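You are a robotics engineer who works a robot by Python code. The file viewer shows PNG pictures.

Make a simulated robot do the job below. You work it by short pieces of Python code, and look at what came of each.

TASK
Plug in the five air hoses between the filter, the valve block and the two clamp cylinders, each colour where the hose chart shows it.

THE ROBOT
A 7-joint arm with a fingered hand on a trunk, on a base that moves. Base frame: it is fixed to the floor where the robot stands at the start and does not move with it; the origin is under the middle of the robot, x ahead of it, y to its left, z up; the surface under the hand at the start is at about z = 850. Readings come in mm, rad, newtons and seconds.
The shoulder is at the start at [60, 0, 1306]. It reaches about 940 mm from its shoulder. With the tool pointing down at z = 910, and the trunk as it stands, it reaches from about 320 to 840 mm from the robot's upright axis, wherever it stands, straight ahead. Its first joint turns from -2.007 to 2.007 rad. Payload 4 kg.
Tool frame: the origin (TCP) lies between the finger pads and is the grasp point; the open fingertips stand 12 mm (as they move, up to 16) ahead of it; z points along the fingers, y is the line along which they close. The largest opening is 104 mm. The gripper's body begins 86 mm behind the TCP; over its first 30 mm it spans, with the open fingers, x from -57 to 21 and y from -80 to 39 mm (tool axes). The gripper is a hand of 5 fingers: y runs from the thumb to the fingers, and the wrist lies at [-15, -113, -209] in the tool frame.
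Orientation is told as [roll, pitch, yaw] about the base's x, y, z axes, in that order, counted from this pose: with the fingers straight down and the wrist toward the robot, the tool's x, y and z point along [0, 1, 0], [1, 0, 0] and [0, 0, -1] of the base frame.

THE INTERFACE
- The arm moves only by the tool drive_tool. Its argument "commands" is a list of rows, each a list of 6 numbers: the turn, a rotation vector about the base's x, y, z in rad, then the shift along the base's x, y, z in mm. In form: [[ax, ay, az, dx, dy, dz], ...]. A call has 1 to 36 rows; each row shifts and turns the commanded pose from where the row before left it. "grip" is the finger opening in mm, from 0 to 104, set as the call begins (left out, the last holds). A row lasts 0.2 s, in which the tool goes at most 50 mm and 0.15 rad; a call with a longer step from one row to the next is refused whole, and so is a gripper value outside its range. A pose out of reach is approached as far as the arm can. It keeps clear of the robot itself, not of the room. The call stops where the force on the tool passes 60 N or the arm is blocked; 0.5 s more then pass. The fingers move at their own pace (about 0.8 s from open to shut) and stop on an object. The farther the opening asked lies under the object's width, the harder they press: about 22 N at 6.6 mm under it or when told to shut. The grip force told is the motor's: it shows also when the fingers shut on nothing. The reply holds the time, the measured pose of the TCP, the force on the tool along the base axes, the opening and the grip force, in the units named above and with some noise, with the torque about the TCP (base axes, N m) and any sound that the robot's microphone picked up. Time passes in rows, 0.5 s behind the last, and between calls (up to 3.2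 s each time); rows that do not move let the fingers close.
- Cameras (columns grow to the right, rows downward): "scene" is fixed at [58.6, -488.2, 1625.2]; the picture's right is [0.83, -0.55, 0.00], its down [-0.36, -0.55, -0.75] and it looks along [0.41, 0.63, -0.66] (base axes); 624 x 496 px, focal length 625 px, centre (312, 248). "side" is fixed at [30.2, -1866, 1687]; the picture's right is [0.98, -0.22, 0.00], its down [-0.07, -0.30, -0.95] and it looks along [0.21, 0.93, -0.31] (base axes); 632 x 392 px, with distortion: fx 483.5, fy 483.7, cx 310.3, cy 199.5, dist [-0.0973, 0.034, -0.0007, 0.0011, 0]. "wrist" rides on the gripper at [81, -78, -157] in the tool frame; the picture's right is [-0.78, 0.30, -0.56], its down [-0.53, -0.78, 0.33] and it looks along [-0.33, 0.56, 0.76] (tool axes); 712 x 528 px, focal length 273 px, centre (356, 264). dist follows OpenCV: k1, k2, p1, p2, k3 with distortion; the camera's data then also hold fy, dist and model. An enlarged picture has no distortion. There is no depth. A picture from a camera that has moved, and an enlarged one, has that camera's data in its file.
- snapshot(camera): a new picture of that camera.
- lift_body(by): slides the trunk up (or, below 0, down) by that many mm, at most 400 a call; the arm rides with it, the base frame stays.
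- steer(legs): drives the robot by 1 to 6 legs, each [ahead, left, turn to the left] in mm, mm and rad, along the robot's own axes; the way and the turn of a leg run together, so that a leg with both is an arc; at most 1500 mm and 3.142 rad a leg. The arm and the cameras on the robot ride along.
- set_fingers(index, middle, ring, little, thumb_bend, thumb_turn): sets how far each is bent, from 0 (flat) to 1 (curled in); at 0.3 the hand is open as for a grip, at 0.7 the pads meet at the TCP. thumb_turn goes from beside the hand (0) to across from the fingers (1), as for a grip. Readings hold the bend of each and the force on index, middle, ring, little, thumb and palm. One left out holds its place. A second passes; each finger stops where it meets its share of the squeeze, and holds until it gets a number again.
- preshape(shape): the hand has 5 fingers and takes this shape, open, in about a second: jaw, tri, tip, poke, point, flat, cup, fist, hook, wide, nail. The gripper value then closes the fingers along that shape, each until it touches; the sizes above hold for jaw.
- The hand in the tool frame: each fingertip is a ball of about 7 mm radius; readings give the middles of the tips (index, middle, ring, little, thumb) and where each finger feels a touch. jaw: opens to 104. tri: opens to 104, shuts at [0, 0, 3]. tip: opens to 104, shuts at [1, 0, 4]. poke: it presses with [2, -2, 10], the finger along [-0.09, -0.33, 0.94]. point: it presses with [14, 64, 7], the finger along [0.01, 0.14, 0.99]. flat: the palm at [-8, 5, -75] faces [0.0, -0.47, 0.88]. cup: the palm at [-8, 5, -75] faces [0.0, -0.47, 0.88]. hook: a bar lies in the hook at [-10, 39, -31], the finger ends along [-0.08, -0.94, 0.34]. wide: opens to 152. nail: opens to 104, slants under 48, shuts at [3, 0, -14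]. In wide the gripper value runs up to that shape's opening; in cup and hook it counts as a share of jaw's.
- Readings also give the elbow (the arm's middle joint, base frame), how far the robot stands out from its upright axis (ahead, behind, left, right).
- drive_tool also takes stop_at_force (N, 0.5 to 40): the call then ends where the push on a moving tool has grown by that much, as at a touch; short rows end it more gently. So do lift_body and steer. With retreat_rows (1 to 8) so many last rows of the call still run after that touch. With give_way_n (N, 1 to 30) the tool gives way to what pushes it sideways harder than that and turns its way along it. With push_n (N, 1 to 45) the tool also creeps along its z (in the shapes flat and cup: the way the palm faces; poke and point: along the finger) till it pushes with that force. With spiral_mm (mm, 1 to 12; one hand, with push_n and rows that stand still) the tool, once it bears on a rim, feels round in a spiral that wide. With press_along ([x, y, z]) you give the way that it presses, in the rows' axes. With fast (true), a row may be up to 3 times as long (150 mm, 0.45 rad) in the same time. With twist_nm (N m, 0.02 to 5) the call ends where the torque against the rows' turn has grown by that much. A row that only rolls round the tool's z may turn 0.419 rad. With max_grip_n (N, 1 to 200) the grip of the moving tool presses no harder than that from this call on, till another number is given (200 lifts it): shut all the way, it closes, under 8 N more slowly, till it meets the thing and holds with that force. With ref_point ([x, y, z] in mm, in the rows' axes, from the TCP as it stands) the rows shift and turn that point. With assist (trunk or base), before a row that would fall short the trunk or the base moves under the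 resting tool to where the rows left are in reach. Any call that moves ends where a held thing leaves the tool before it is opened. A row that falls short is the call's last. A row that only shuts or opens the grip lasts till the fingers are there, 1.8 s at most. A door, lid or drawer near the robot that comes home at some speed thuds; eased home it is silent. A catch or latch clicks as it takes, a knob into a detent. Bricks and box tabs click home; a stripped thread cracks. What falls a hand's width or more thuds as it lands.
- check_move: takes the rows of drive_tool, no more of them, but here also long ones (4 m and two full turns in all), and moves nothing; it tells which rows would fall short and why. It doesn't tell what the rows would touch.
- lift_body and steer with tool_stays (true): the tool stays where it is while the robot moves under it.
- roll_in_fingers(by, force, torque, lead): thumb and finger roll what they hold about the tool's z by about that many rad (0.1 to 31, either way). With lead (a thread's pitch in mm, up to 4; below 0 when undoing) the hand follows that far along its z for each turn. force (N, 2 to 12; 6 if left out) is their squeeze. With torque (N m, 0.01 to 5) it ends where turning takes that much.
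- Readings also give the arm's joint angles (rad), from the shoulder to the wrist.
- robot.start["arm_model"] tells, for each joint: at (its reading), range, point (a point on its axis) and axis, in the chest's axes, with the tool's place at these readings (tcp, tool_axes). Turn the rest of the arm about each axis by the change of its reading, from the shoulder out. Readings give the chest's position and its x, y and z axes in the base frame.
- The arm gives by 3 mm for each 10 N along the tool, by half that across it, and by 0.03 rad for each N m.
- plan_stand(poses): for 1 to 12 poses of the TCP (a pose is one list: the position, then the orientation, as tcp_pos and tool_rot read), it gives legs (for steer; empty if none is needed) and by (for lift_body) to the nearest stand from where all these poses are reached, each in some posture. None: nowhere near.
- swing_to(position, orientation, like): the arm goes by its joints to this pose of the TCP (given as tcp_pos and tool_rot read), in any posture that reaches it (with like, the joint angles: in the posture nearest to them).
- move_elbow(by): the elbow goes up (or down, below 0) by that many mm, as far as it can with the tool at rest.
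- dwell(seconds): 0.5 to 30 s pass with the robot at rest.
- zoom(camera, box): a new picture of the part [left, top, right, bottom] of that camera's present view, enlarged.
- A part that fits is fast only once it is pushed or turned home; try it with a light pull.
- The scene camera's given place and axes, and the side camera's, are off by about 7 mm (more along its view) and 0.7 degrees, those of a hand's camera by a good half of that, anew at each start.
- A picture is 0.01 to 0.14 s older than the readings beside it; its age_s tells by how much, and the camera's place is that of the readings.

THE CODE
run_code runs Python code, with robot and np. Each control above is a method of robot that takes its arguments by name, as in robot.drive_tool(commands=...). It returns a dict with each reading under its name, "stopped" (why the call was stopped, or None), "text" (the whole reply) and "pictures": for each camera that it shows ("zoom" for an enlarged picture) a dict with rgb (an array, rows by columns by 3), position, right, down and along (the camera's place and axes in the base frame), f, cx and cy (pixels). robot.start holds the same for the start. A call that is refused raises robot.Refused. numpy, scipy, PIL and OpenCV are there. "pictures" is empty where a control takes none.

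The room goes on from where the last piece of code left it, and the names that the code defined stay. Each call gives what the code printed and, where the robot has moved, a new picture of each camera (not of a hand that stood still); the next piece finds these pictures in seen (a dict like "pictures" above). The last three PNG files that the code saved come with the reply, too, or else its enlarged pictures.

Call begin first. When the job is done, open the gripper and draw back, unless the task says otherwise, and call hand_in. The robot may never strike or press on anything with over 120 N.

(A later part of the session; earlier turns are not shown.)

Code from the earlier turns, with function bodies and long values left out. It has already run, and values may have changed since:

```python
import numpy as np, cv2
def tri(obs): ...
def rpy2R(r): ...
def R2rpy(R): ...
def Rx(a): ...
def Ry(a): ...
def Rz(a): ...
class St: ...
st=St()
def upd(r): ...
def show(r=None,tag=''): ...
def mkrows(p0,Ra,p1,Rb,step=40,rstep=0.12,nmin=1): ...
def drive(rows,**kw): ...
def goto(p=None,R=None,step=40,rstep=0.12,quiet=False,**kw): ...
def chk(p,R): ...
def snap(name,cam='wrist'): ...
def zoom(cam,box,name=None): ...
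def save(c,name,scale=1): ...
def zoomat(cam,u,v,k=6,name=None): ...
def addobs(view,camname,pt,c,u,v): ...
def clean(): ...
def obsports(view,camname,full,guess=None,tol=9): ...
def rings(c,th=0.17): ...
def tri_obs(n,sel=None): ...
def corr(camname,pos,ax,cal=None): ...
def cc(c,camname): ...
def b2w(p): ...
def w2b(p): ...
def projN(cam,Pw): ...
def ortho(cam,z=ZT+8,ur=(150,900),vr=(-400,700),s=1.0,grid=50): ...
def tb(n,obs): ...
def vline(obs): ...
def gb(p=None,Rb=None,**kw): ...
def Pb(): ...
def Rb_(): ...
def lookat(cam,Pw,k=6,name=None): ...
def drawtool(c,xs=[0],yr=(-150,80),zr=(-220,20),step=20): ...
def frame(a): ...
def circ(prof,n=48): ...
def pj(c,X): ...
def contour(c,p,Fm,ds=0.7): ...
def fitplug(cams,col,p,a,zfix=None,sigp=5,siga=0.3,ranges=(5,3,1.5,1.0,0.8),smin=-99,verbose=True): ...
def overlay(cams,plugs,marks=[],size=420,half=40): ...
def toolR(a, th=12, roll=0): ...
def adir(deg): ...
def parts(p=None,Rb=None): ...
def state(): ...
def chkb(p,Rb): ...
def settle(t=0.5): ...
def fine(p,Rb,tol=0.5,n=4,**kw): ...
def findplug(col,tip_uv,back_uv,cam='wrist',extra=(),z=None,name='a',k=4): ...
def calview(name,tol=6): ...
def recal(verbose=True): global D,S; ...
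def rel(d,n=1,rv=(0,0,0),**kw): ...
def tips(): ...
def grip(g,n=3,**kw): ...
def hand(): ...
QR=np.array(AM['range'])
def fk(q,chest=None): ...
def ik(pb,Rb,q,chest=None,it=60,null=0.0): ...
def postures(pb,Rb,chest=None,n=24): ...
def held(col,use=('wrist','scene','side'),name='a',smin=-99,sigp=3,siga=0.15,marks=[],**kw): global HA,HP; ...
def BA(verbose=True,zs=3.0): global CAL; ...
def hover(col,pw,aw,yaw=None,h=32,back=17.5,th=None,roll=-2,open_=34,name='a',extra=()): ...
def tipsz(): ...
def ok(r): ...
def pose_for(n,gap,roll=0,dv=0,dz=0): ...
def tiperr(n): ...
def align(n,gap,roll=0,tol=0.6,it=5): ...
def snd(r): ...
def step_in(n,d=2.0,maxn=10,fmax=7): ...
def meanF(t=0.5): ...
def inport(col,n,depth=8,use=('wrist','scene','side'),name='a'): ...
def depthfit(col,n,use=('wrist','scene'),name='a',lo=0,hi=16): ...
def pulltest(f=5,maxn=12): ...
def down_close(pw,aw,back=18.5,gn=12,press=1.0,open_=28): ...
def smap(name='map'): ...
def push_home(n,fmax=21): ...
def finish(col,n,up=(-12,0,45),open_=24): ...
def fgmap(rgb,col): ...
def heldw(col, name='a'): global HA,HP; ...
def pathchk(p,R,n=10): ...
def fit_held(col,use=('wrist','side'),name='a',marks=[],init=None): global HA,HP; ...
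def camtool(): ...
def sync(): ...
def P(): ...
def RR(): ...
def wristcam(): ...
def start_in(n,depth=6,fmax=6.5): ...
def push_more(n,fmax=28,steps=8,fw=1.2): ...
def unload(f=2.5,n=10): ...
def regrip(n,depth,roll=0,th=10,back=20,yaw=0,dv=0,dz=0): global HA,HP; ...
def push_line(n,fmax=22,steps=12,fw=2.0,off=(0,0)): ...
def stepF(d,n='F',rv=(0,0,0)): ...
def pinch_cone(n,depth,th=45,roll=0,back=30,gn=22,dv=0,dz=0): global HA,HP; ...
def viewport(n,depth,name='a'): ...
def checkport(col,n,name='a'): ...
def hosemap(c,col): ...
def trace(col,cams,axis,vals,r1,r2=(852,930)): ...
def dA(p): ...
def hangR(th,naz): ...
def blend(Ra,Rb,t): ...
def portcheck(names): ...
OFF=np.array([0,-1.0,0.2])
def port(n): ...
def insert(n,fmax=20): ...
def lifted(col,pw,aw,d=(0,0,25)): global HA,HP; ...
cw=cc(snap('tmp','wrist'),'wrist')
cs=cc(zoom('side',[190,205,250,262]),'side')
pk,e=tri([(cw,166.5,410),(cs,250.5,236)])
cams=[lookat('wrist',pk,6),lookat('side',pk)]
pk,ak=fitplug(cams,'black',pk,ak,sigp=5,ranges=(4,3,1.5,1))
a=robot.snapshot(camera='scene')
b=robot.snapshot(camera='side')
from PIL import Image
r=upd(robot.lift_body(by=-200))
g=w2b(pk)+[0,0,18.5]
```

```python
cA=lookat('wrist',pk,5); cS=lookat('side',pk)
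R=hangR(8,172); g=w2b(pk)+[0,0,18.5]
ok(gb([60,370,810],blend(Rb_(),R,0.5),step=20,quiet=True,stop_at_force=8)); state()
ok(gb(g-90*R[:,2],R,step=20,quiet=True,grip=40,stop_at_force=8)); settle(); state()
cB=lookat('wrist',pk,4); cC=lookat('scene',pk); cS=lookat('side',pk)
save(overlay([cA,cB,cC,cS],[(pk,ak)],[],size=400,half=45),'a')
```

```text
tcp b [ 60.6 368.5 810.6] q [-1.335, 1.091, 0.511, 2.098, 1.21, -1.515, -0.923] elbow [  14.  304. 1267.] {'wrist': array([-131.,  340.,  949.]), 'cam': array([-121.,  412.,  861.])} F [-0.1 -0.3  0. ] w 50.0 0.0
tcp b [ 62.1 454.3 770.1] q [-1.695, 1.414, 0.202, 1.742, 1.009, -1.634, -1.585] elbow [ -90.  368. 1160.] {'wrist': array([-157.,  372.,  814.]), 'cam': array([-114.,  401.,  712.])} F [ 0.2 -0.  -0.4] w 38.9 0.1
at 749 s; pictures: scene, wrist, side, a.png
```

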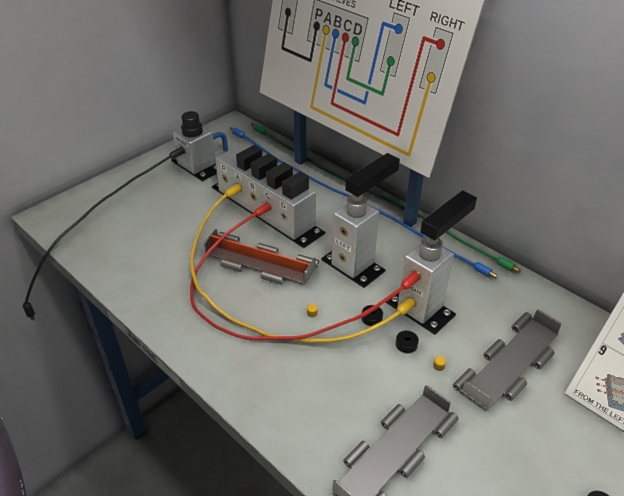

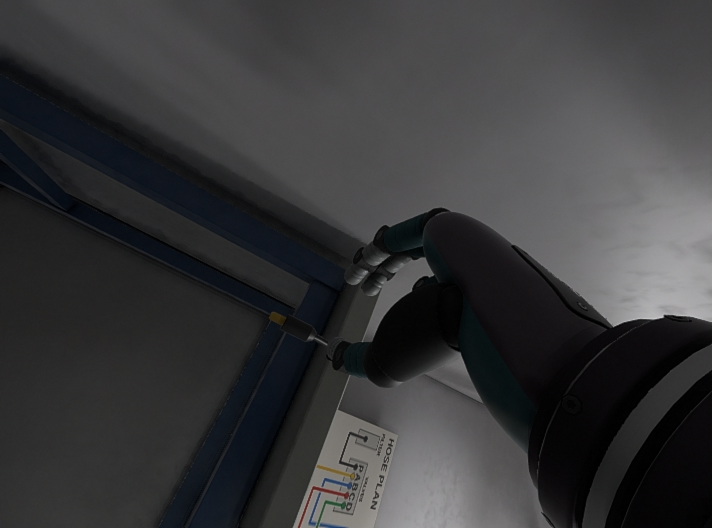

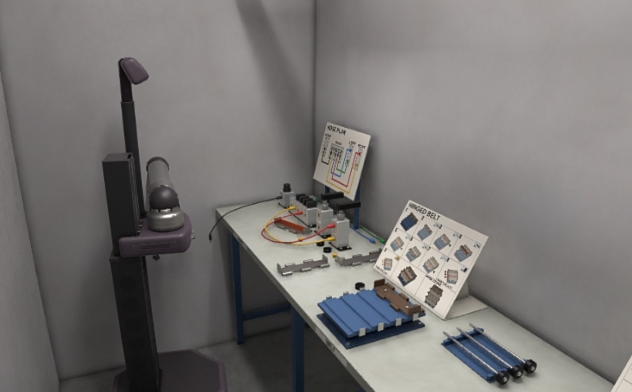

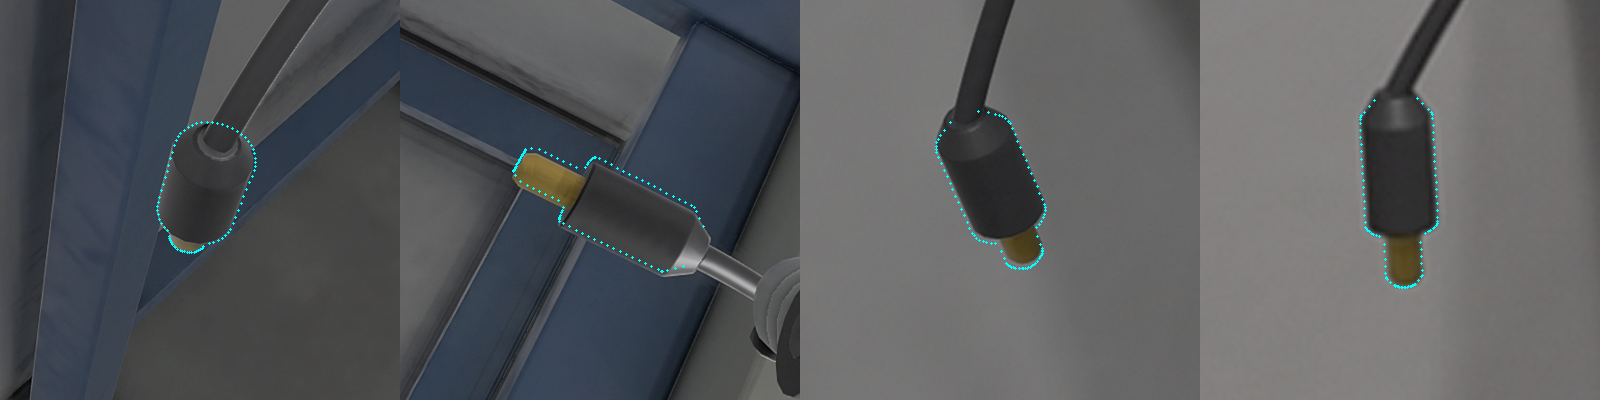

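```python
R=hangR(8,172)
pin=w2b(pk)-18.5*w2b(ak); g=pin-R@[0,-0.5,3.3]
ok(gb(g-40*R[:,2],R,step=10,quiet=True,grip=36,stop_at_force=5)); settle(); state()
cB=lookat('wrist',pk,4); cC=lookat('scene',pk); cS=lookat('side',pk)
pk2,ak2=fitplug([cB,cC,cS],'black',pk,ak)
print('in tool',RR().T@(pk2-P()),RR().T@ak2)
save(overlay([cB,cC,cS],[(pk2,ak2)],tips(),size=500,half=55),'a')
```

```text
tcp b [106.6 448.4 763.7] q [-1.63, 1.426, 0.136, 1.745, 0.934, -1.583, -1.545] elbow [ -66.  367. 1151.] {'wrist': array([-112.,  365.,  808.]), 'cam': array([-69., 394., 706.])} F [ 0.  -0.3 -0.4] w 35.4 0.0
black bench p [149.98 441.21 740.56] axis [ 0.    0.01 -1.  ] n [123, 126, 157] med 0.11
in tool [16.81 -1.03 46.76] [0.99 0.01 0.14]
at 752 s; pictures: scene, wrist, side, a.png
```

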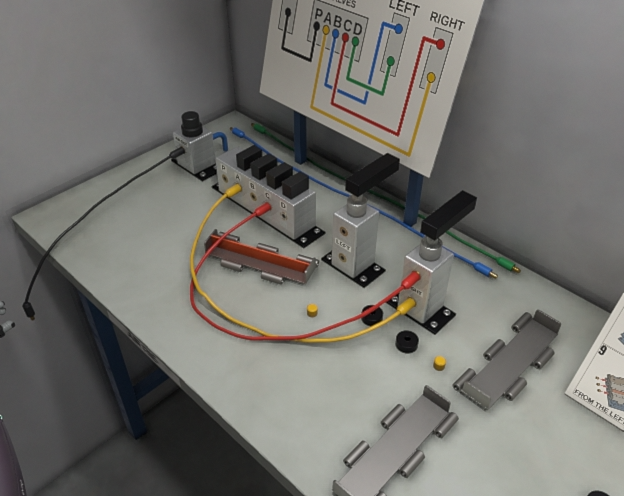

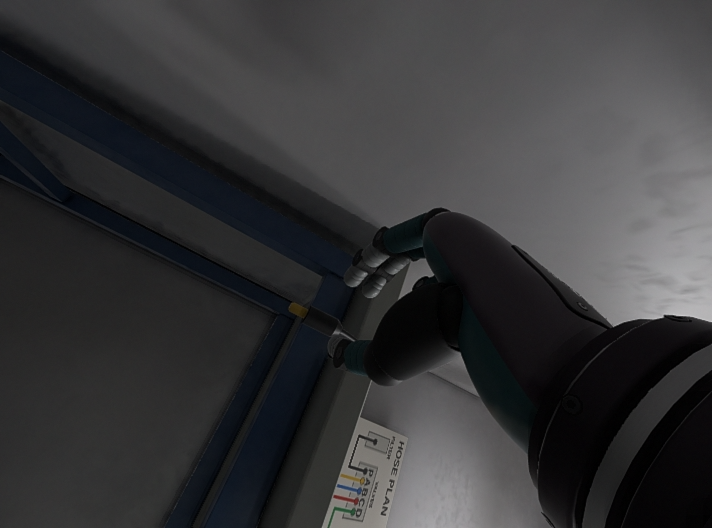

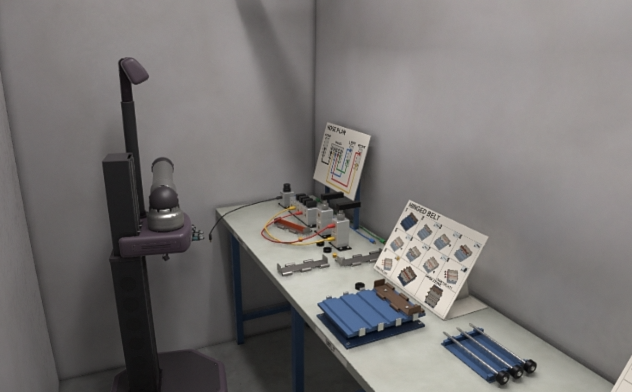

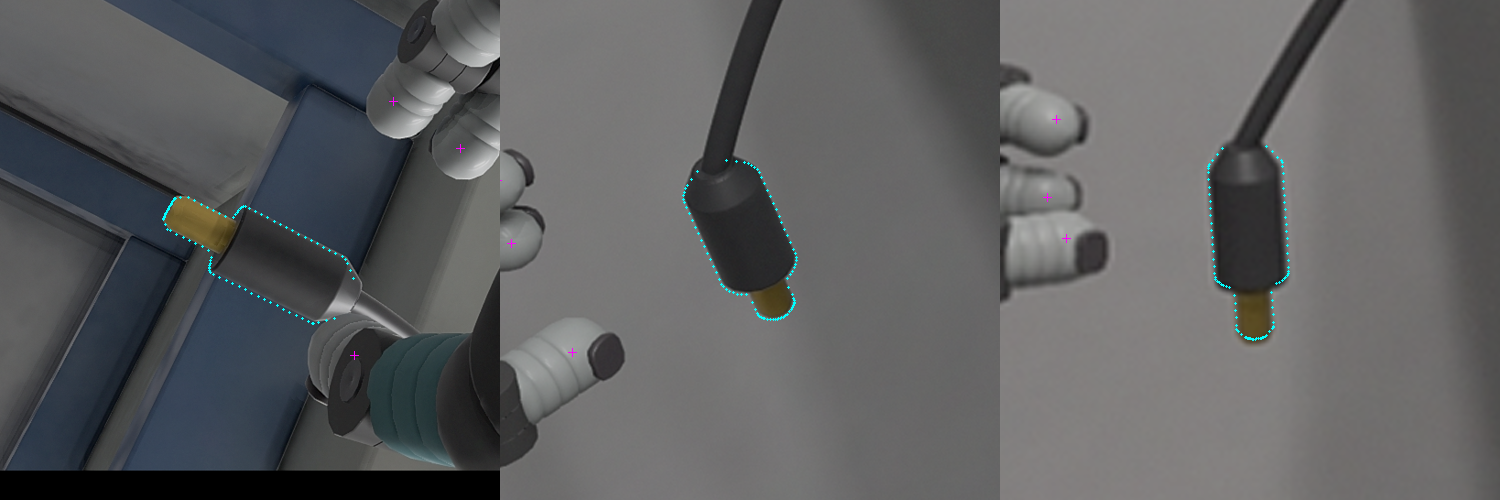

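```python
pk,ak=pk2,ak2
pin=w2b(pk)-18.5*w2b(ak); g=pin-R@[0,-0.5,3.3]
ok(gb(g-4*R[:,2],R,step=6,quiet=True,stop_at_force=4)); settle(); state()
cB=lookat('wrist',pk,4); cC=lookat('scene',pk); cS=lookat('side',pk)
print('in tool',RR().T@(pk-P()),RR().T@ak)
save(overlay([cB,cC,cS],[(pk,ak)],tips(),size=550,half=45),'a')
```

```text
tcp b [142.7 446.4 760.1] q [-1.58, 1.431, 0.08, 1.738, 0.871, -1.546, -1.513] elbow [ -49.  365. 1154.] {'wrist': array([-76., 363., 803.]), 'cam': array([-33., 392., 701.])} F [-0.3 -0.8  0. ] w 35.4 0.1
in tool [18.31 -4.21 10.52] [0.99 0.   0.14]
at 755 s; pictures: scene, wrist, side, a.png
```

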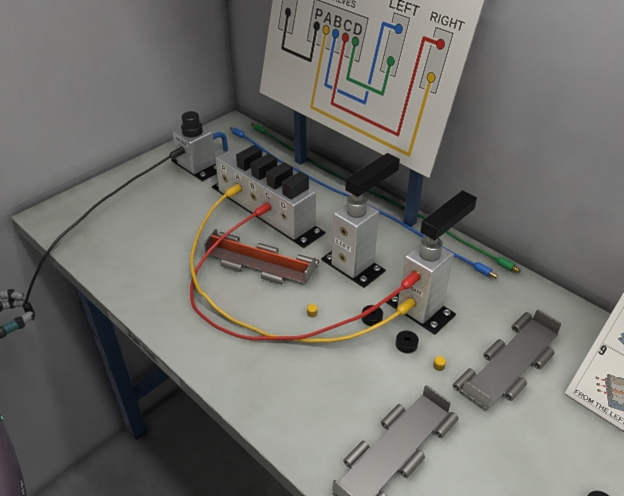

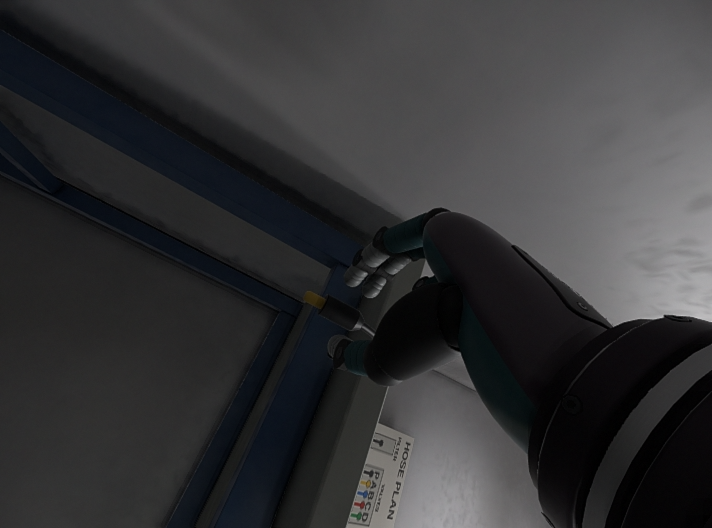

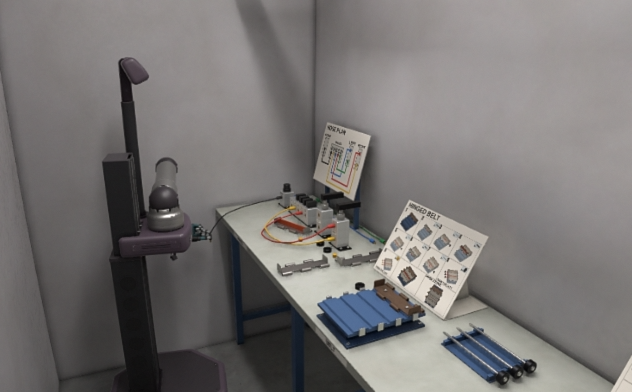

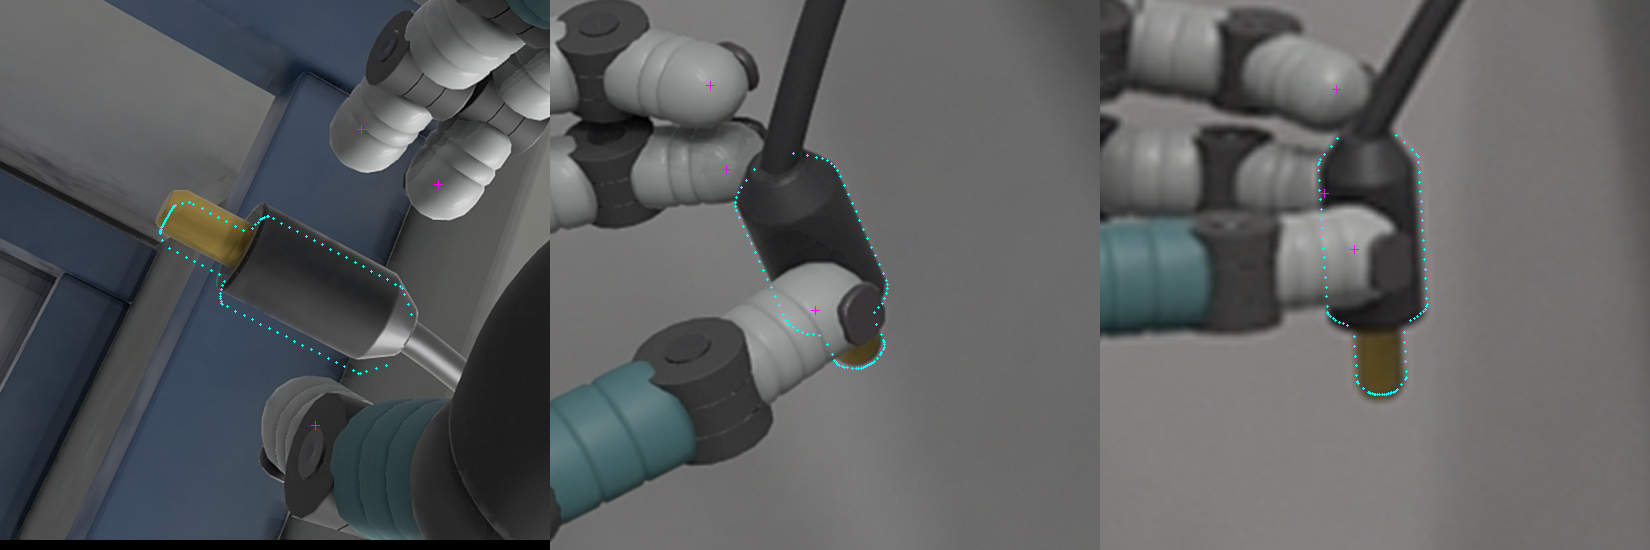

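```python
ok(rel(3.6*R[:,2]-1.0*R[:,1],2)); settle()
cB=lookat('wrist',pk,4); cC=lookat('scene',pk); cS=lookat('side',pk)
print('in tool',RR().T@(pk-P()),RR().T@ak)
save(overlay([cB,cC,cS],[(pk,ak)],tips(),size=500,half=45),'b')
grip(0,6,max_grip_n=11); hand(); settle()
fit_held('black',init=((18.5,-1.5,6),(.99,0,.14)),use=('wrist',),marks=tips())
```

```text
in tool [17.19 -0.46  3.45] [0.99 0.   0.14]
w 9.0 g 10.4 ff [6.4, 4.2, 0.0, 0.0, 10.7, 0.0] tips [[9.1, 10.6, 5.2], [-8.9, 12.9, 2.6], [-1.0, -13.0, 2.9]] touch [[7.9, 6.1, 4.4], [-7.4, 7.4, 3.3], None, None, [0.1, -8.4, 2.5]] []
black in tool [17.9  -3.22  6.45] [ 0.97 -0.16  0.17] n [99] pin [ 0.   -0.62  3.4 ] [-18.3  -0.3   0.1]
at 758 s; pictures: scene, wrist, side, b.png, a.png
```

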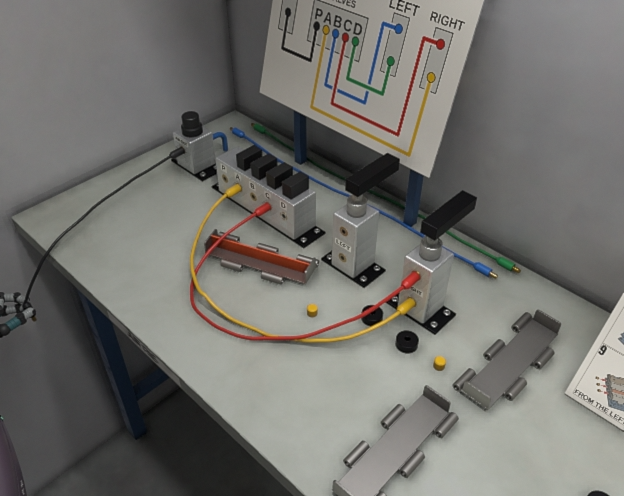

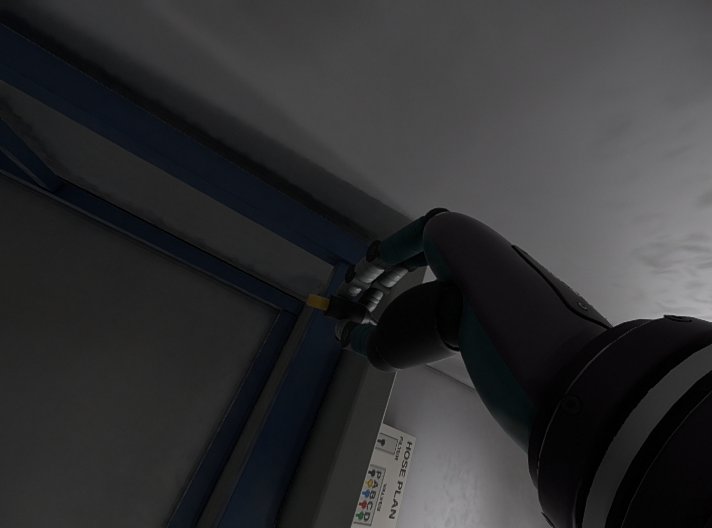

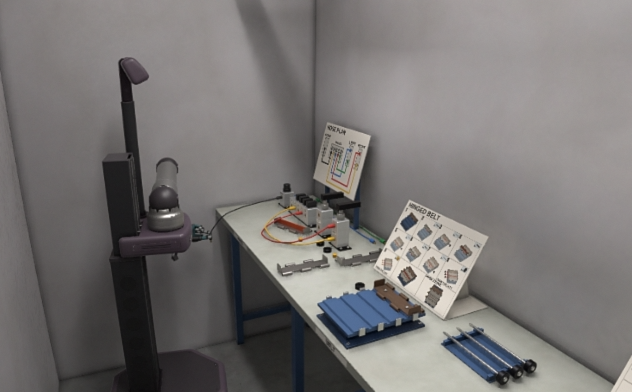

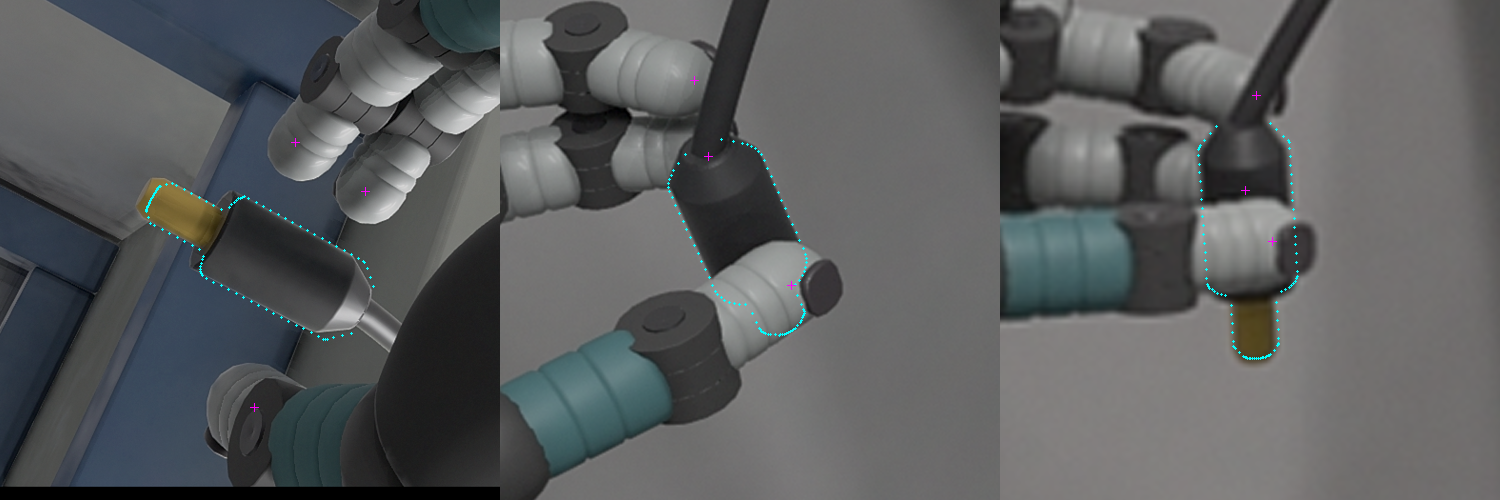

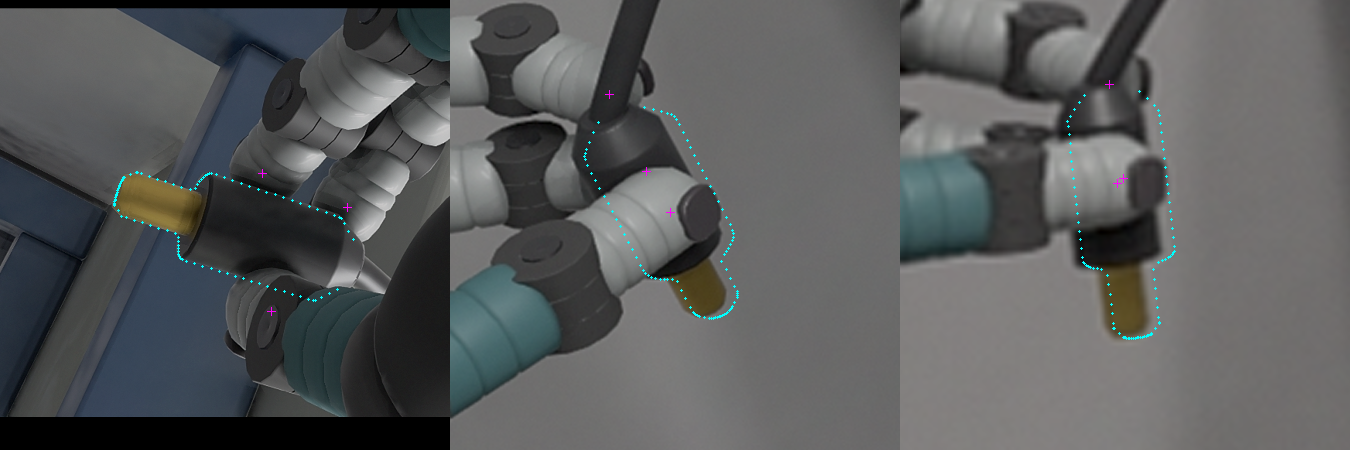

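```python
R1=toolR(adir(160),8)
ok(gb([160,435,850],blend(Rb_(),R1,0.5),step=10,rstep=0.08,quiet=True,stop_at_force=6)); state()
ok(gb([215,425,950],R1,step=12,rstep=0.08,quiet=True,stop_at_force=6)); state(); hand()
r=upd(robot.lift_body(by=200,tool_stays=True)); print(r['stopped']); state(); hand()
```

```text
tcp b [158.7 436.4 850.5] q [-1.141, 0.792, 0.272, 2.073, 0.709, -0.773, -1.288] elbow [  33.  224. 1349.] {'wrist': array([  19.,  346., 1021.]), 'cam': array([-16., 396., 923.])} F [-0.   0.7 -0.3] w 9.2 11.0
tcp b [212.8 425.8 948.8] q [-0.641, 0.574, 0.339, 1.792, 0.71, 0.379, -1.114] elbow [  53.  105. 1398.] {'wrist': array([ 217.,  304., 1154.]), 'cam': array([ 132.,  372., 1116.])} F [-0.4 -0.5 -1.7] w 9.1 11.0
w 9.1 g 11.0 ff [6.5, 4.1, 0.0, 0.0, 10.6, 0.0] tips [[8.6, 10.9, 3.8], [-9.1, 12.0, 3.8], [-1.5, -13.7, 2.9]] touch [[8.1, 6.3, 4.0], [-6.9, 7.3, 3.1], None, None, [0.0, -8.6, 2.2]] []
None
tcp b [212.3 427.1 948.7] q [-0.396, 1.196, 0.658, 1.717, 0.693, -0.066, -1.525] elbow [ 201.   86. 1428.] {'wrist': array([ 216.,  306., 1154.]), 'cam': array([ 132.,  374., 1116.])} F [-0.8 -0.1 -0.7] w 9.1 11.1
w 9.1 g 11.1 ff [6.2, 4.3, 0.1, 0.0, 10.6, 0.1] tips [[8.6, 10.9, 3.8], [-9.1, 12.0, 3.8], [-1.5, -13.7, 2.9]] touch [[7.7, 6.3, 4.9], [-6.2, 7.5, 2.8], None, None, [0.1, -9.3, 2.6]] []
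at 772 s; pictures: scene, wrist, side
```

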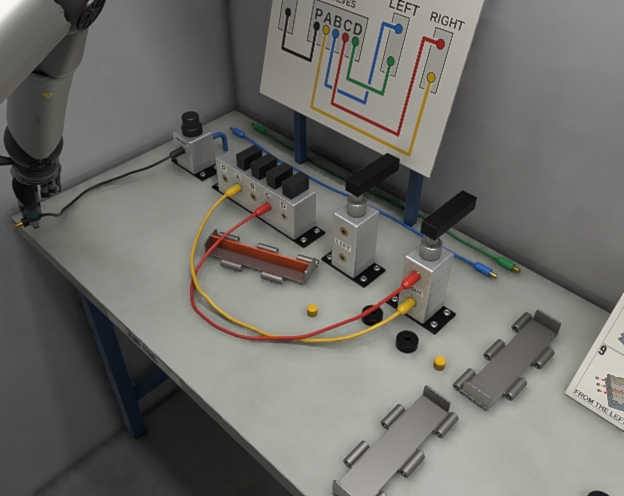

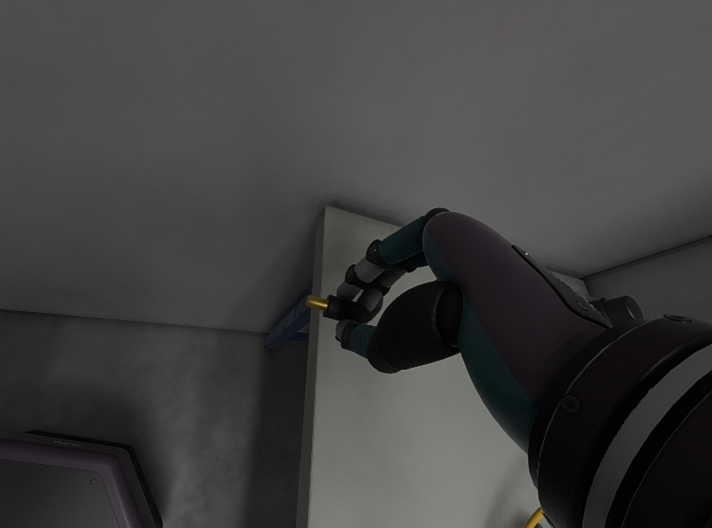

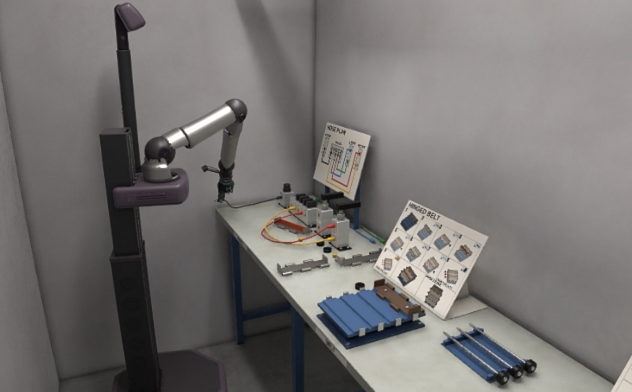

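```python
r=upd(robot.steer(legs=[[120,0,0]],tool_stays=True)); print(r['stopped'],r['robot x, y, heading'],r['stands out']); state(); hand()
for roll in (0,-10):
    p,Rr=pose_for('P',0,roll); print(roll,parts(p,Rr)); postures(p,Rr,n=12)
pathchk([320,410,1080],toolR(adir(110),8))
```

```text
None [-63.0, 1.3, -0.002] [449.0, 276.0, 512.0, 276.0]
tcp b [212.  425.2 950.2] q [-0.442, 1.293, 0.845, 1.927, 0.607, -0.436, -1.422] elbow [ 322.   80. 1401.] {'wrist': array([ 215.,  304., 1155.]), 'cam': array([ 131.,  372., 1117.])} F [-0.3  0.5  0.2] w 9.1 11.6
w 9.1 g 11.6 ff [6.3, 4.3, 0.0, 0.0, 10.5, 0.0] tips [[8.6, 10.9, 3.8], [-9.1, 12.0, 3.8], [-1.5, -13.7, 2.9]] touch [[8.4, 5.6, 4.9], [-7.1, 7.8, 2.9], None, None, [0.0, -8.9, 3.5]] []
0 {'wrist': array([ 491.,  452., 1108.]), 'cam': array([ 588.,  401., 1073.])}
  q [-1.06  1.8  -1.04  0.24  0.56  1.62  2.5 ] elbow [ 224.  258. 1225.] margin 0.2
  q [-0.97  1.74 -0.11  0.24 -0.38  1.61  2.61] elbow [ 250.  239. 1245.] margin 0.2
  q [-1.07  1.86 -1.6   0.23 -2.02 -1.67 -0.68] elbow [ 217.  257. 1203.] margin 0.2
  q [-0.86  1.78  0.86  0.23  1.77 -1.7  -0.46] elbow [ 271.  209. 1230.] margin 0.2
-10 {'wrist': array([ 491.,  486., 1084.]), 'cam': array([ 588.,  430., 1058.])}
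max wrist [ 229.  330. 1285.] max cam [ 227.  438. 1247.] min z 1155.0 1117.0 every row is in reach
at 775 s; pictures: scene, wrist, side
```

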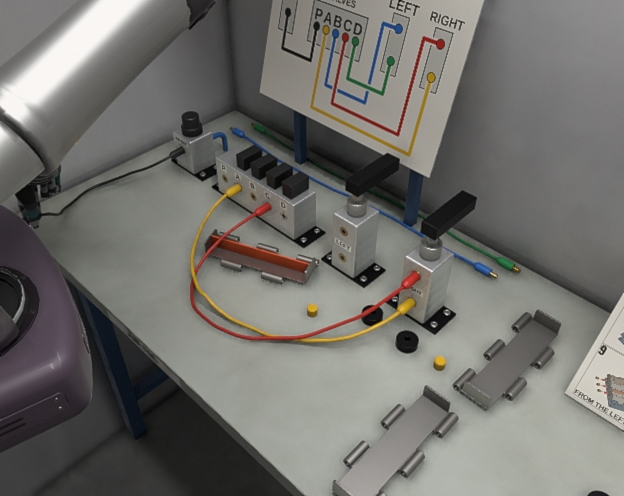

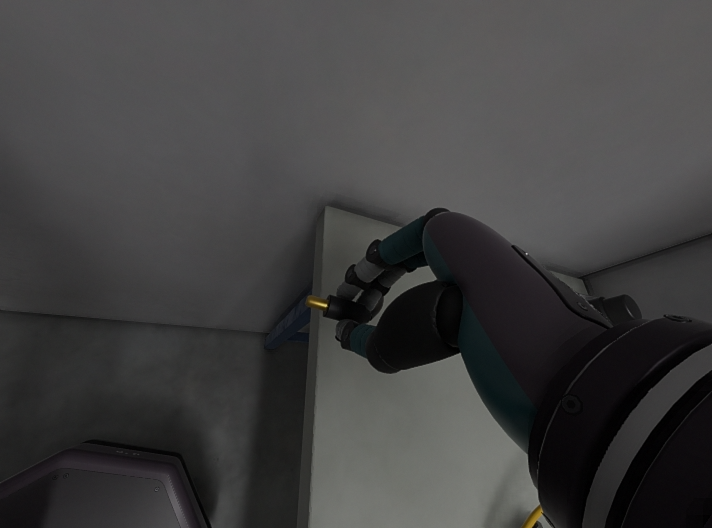

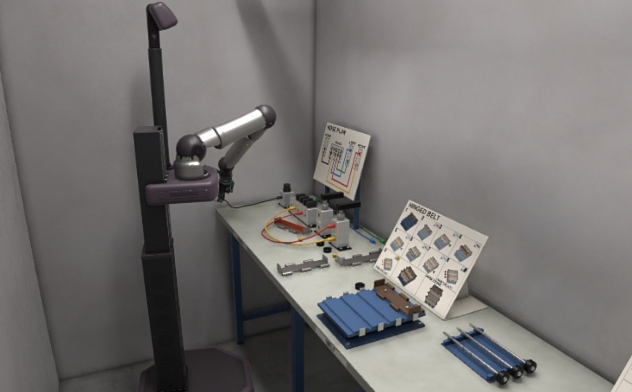

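```python
print(QR)
ch0=np.array(st.r['chest position']); print(ch0)
```

```text
[[-1.95  1.95]
 [-0.31  2.71]
 [-2.57  2.57]
 [ 0.03  2.65]
 [-2.86  2.86]
 [-2.01  2.01]
 [-3.    3.  ]]
[ -61.4    3.  1303.2]
at 775 s; pictures: none, as the robot has not moved
```

```python
qf=np.array([-0.8,1.3,0.8,1.2,1.9,-1.5,-0.4])
def tryq(name,p,Rr,bx,by,dz=0,q=qf):
    ch=(np.array([bx,by,1303.+dz]),np.eye(3)); qq,e=ik(p,Rr,q,ch,it=80,null=1.0)
    print('  ',name,'ok' if e<2e-3 else 'FAIL %.2f'%e,qq.round(2),'elbow',w2b(fk(qq,ch)[2][3]).round(0),'margin',np.minimum(qq-QR[:,0],QR[:,1]-qq).min().round(2))
for bx,by in ((0,0),(0,150),(40,200),(80,230)):
    print(bx,by,w2b([bx,by,0]))
    for n,roll in (('P',-10),('B',-10),('D',0),('LB',0),('LT',0)):
        tryq(n,*pose_for(n,0,roll),bx,by)
    tryq('blueL',[729,493,860],toolR(adir(90),8),bx,by,q=[-.5,1.2,.5,1.2,1.5,-1,-.4])
    tryq('greenL',[745,470,860],toolR(adir(90),8),bx,by,q=[-.5,1.2,.5,1.2,1.5,-1,-.4])
```

```text
0 0 [0. 0. 0.]
   P ok [-1.    1.82  0.75  0.2   1.83 -1.85 -0.4 ] elbow [ 297.  227. 1217.] margin 0.16
   B ok [-0.77  1.55  0.5   0.84  2.05 -1.61 -0.17] elbow [ 355.  172. 1309.] margin 0.39
   D ok [-0.45  1.39  0.58  1.28  1.91 -1.35 -0.05] elbow [ 392.   70. 1366.] margin 0.66
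   LB ok [-0.18  1.31  0.49  1.54  1.75 -1.17 -0.05] elbow [ 395.  -23. 1394.] margin 0.84
   LT ok [-0.16  1.16  0.52  1.63  1.82 -1.2  -0.11] elbow [ 378.  -30. 1443.] margin 0.8
   blueL FAIL 0.89 [-1.17  1.95  1.43  0.03  1.68 -0.67 -2.58] elbow [ 246.  253. 1175.] margin 0.0
   greenL FAIL 0.87 [-1.12  1.94  1.45  0.03  1.69 -0.66 -2.63] elbow [ 257.  245. 1176.] margin 0.0
0 150 [ 31.34 146.69   0.  ]
   P ok [-0.65  1.43  0.47  1.2   2.03 -1.48 -0.02] elbow [ 402.  282. 1354.] margin 0.53
   B ok [-0.51  1.35  0.42  1.42  1.95 -1.35  0.02] elbow [ 415.  233. 1381.] margin 0.66
   D ok [-0.19  1.25  0.48  1.66  1.75 -1.14  0.03] elbow [ 421.  127. 1413.] margin 0.87
   LB ok [ 0.07  1.22  0.35  1.74  1.54 -0.96 -0.05] elbow [ 404.   42. 1423.] margin 0.91
   LT ok [ 0.12  1.07  0.41  1.83  1.61 -1.01 -0.13] elbow [ 378.   33. 1472.] margin 0.82
   blueL ok [-0.48  1.71  0.81  0.69  1.36 -0.59 -1.68] elbow [ 423.  227. 1255.] margin 0.66
   greenL ok [-0.44  1.72  0.84  0.67  1.38 -0.57 -1.76] elbow [ 426.  212. 1251.] margin 0.64
40 200 [ 80.9  187.23   0.  ]
   P ok [-0.6   1.35  0.46  1.47  2.   -1.38  0.13] elbow [ 454.  305. 1381.] margin 0.62
   B ok [-0.46  1.29  0.39  1.66  1.9  -1.26  0.16] elbow [ 464.  258. 1402.] margin 0.75
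   D ok [-0.15  1.19  0.4   1.86  1.66 -1.04  0.16] elbow [ 463.  155. 1432.] margin 0.79
   LB ok [ 0.1   1.17  0.22  1.89  1.41 -0.85  0.09] elbow [ 445.   76. 1439.] margin 0.76
   LT ok [ 0.17  1.01  0.31  1.98  1.5  -0.89 -0.03] elbow [ 412.   64. 1491.] margin 0.67
   blueL ok [-0.49  1.49  0.44  1.08  1.24 -0.45 -1.16] elbow [ 474.  271. 1331.] margin 1.05
   greenL ok [-0.46  1.49  0.42  1.07  1.27 -0.4  -1.21] elbow [ 477.  259. 1331.] margin 1.03
80 230 [126.29 208.21   0.  ]
   P ok [-0.59  1.31  0.46  1.64  1.98 -1.33  0.26] elbow [ 498.  321. 1393.] margin 0.68
   B ok [-0.46  1.26  0.37  1.82  1.86 -1.2   0.29] elbow [ 506.  279. 1411.] margin 0.81
   D ok [-0.17  1.16  0.33  2.01  1.58 -0.96  0.31] elbow [ 505.  183. 1443.] margin 0.64
   LB ok [ 0.09  1.15  0.12  2.02  1.27 -0.77  0.26] elbow [ 489.  100. 1446.] margin 0.64
   LT ok [ 0.17  0.97  0.21  2.11  1.36 -0.81  0.11] elbow [ 451.   87. 1502.] margin 0.54
   blueL ok [-0.52  1.4   0.33  1.31  0.99 -0.45 -0.77] elbow [ 512.  301. 1365.] margin 1.28
   greenL ok [-0.48  1.39  0.31  1.3   0.96 -0.4  -0.77] elbow [ 516.  287. 1365.] margin 1.27
at 775 s; pictures: none, as the robot has not moved
```

```python
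ok(gb([330,410,1090],toolR(adir(110),8),step=12,rstep=0.07,quiet=True,stop_at_force=6)); state(); hand()
ok(gb([400,405,1130],toolR(adir(75),8),step=12,rstep=0.07,quiet=True,stop_at_force=6)); state(); hand()
```

```text
tcp b [ 329.3  409.4 1091.1] q [-0.401, 0.934, 0.993, 1.906, 1.264, -0.836, -1.171] elbow [ 274.   55. 1512.] {'wrist': array([ 238.,  330., 1296.]), 'cam': array([ 236.,  438., 1258.])} F [ 0.5 -0.1 -1. ] w 7.7 10.9
w 7.7 g 10.9 ff [5.9, 5.1, 0.0, 0.0, 10.6, 0.1] tips [[8.6, 10.9, 3.8], [-9.2, 12.9, 4.2], [-1.2, -13.4, 3.5]] touch [[8.5, 6.7, 5.2], [-7.2, 7.3, 3.6], None, None, [0.0, -8.6, 2.8]] []
tcp b [ 402.8  408.1 1125.8] q [-0.527, 0.958, 0.962, 1.616, 1.539, -1.201, -0.969] elbow [ 268.   89. 1505.] {'wrist': array([ 281.,  395., 1330.]), 'cam': array([ 341.,  485., 1292.])} F [0.3 0.6 0.2] w 7.7 10.8
w 7.7 g 10.8 ff [5.8, 5.2, 0.1, 0.0, 10.8, 0.0] tips [[8.6, 10.9, 3.8], [-9.2, 12.9, 4.2], [-1.2, -13.4, 3.5]] touch [[7.6, 6.1, 4.5], [-6.6, 8.0, 4.1], None, None, [-0.2, -8.3, 2.6]] []
at 787 s; pictures: scene, wrist, side
```

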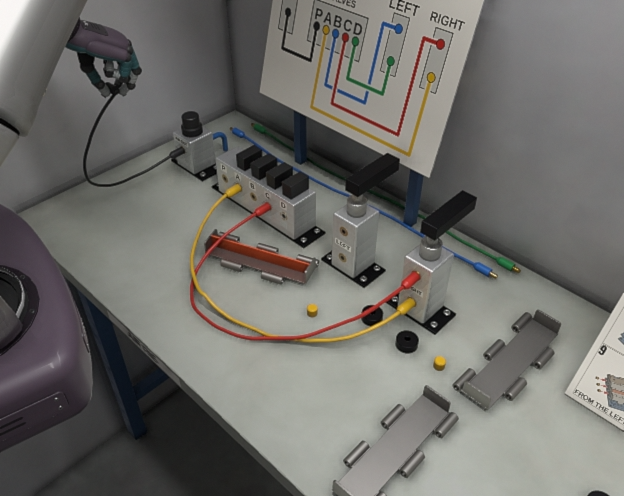

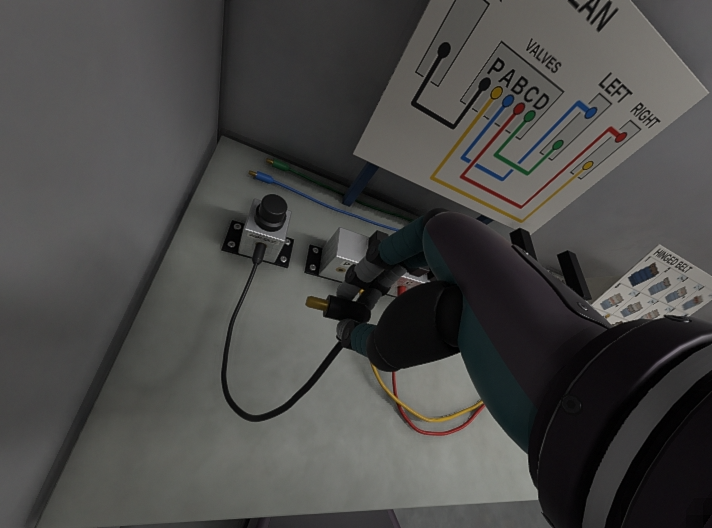

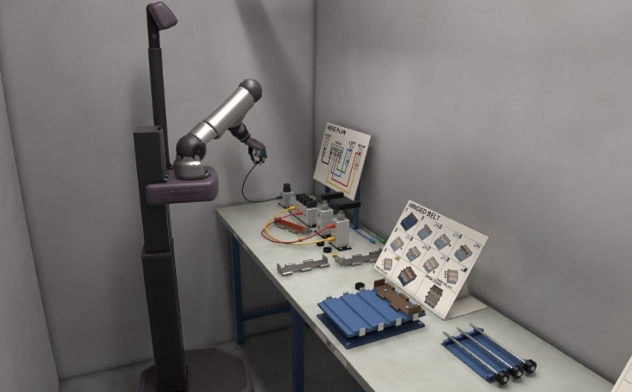

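```python
ok(gb([440,385,1120],toolR(adir(40),8),step=12,rstep=0.07,quiet=True,stop_at_force=6)); state()
r=upd(robot.steer(legs=[[75,170,0]],tool_stays=True)); print(r['stopped'],r['robot x, y, heading'],r['stands out']); state(); hand()
pathchk([470,350,1050],toolR(adir(5),8))
```

```text
tcp b [ 437.4  382.9 1121.4] q [-0.637, 1.058, 0.885, 1.332, 1.745, -1.51, -0.679] elbow [ 273.  128. 1474.] {'wrist': array([ 332.,  441., 1327.]), 'cam': array([ 432.,  480., 1288.])} F [-0.1 -0.6 -0.2] w 7.7 10.9
None [14.7, 173.6, 0.001] [374.0, 276.0, 393.0, 276.0]
tcp b [ 438.9  384.8 1122.7] q [-0.319, 0.752, 1.004, 2.042, 1.791, -1.356, -0.372] elbow [ 346.  180. 1562.] {'wrist': array([ 332.,  443., 1328.]), 'cam': array([ 433.,  482., 1290.])} F [-0.2  0.4  0.1] w 7.7 10.7
w 7.7 g 10.7 ff [5.9, 5.2, 0.0, 0.0, 10.7, 0.1] tips [[8.6, 10.9, 3.8], [-9.2, 12.9, 4.2], [-1.2, -13.4, 3.5]] touch [[8.3, 5.2, 4.8], [-7.0, 7.6, 4.3], None, None, [0.2, -7.6, 3.1]] []
max wrist [ 416.  459. 1328.] max cam [ 521.  482. 1290.] min z 1255.0 1217.0 every row is in reach
at 793 s; pictures: scene, wrist, side
```

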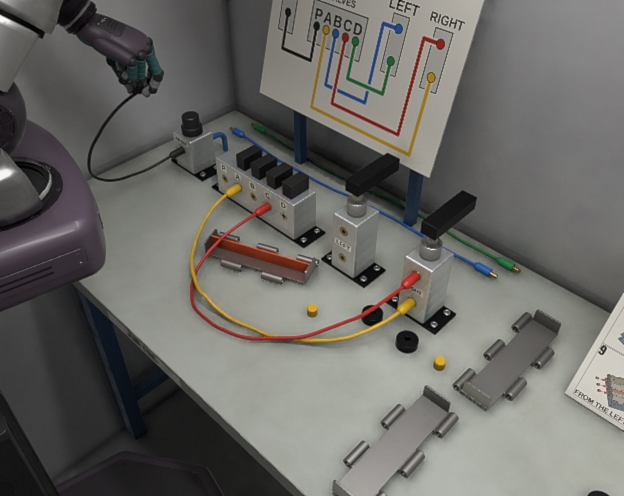

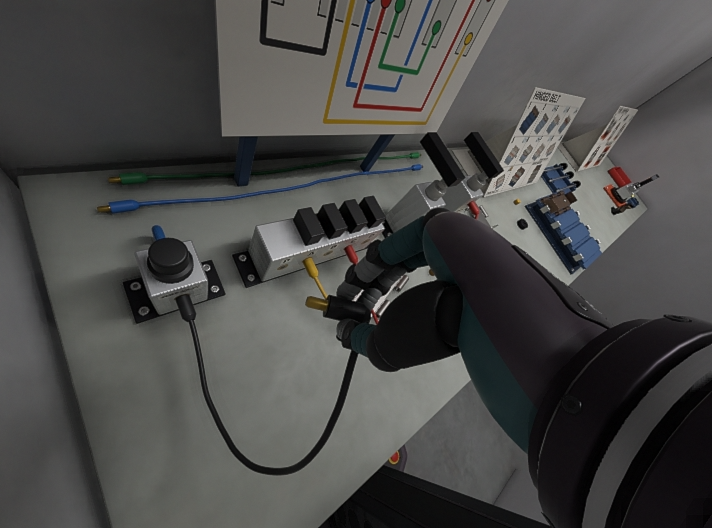

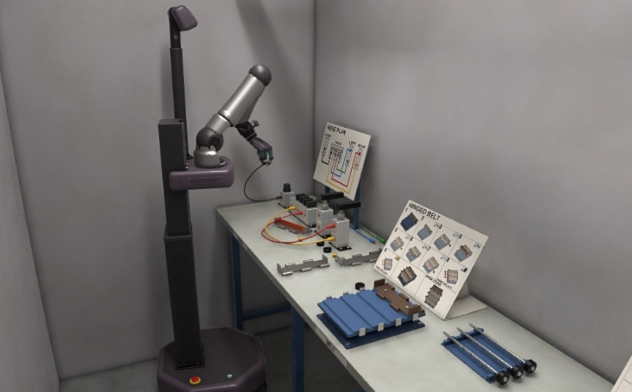

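```python
ok(gb([470,350,1050],toolR(adir(8),8),step=12,rstep=0.07,quiet=True,stop_at_force=6)); state()
p,Rr=pose_for('P',32,-10,dz=45); pathchk(p,Rr)
ok(gb(p,Rr,step=10,rstep=0.07,quiet=True,stop_at_force=6)); settle(); state(); hand()
portcheck(['P','B','D','LB','LT']); print(OFF)
fit_held('black',use=('wrist',),marks=tips())
```

```text
tcp b [ 469.9  350.9 1050.8] q [-0.379, 0.983, 0.819, 1.822, 1.918, -1.435, -0.042] elbow [ 396.  200. 1499.] {'wrist': array([ 411.,  456., 1256.]), 'cam': array([ 517.,  436., 1218.])} F [ 0.3 -0.6 -0.3] w 7.7 11.1
max wrist [ 459.  486. 1256.] max cam [ 556.  436. 1218.] min z 1129.0 1103.0 every row is in reach
tcp b [491.1 331.2 947.6] q [-0.529, 1.306, 0.63, 1.503, 1.943, -1.538, 0.148] elbow [ 429.  258. 1397.] {'wrist': array([ 459.,  484., 1127.]), 'cam': array([ 555.,  429., 1101.])} F [-0.5 -0.2  0.1] w 9.1 10.7
w 9.1 g 10.7 ff [6.8, 5.0, 0.0, 0.1, 11.9, 0.1] tips [[8.6, 10.9, 3.8], [-9.3, 11.7, 4.7], [-1.2, -13.4, 3.5]] touch [[8.0, 6.1, 3.5], [-7.6, 8.0, 2.5], None, None, [-1.0, -7.6, 3.4]] []
[ 0.  -1.   0.2]
black in tool [18.11 -3.75  6.51] [ 0.96 -0.2   0.18] n [109] pin [ 0.   -1.05  3.4 ] [-18.5   0.9  -0.5]
at 803 s; pictures: scene, wrist, side, a.png
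```

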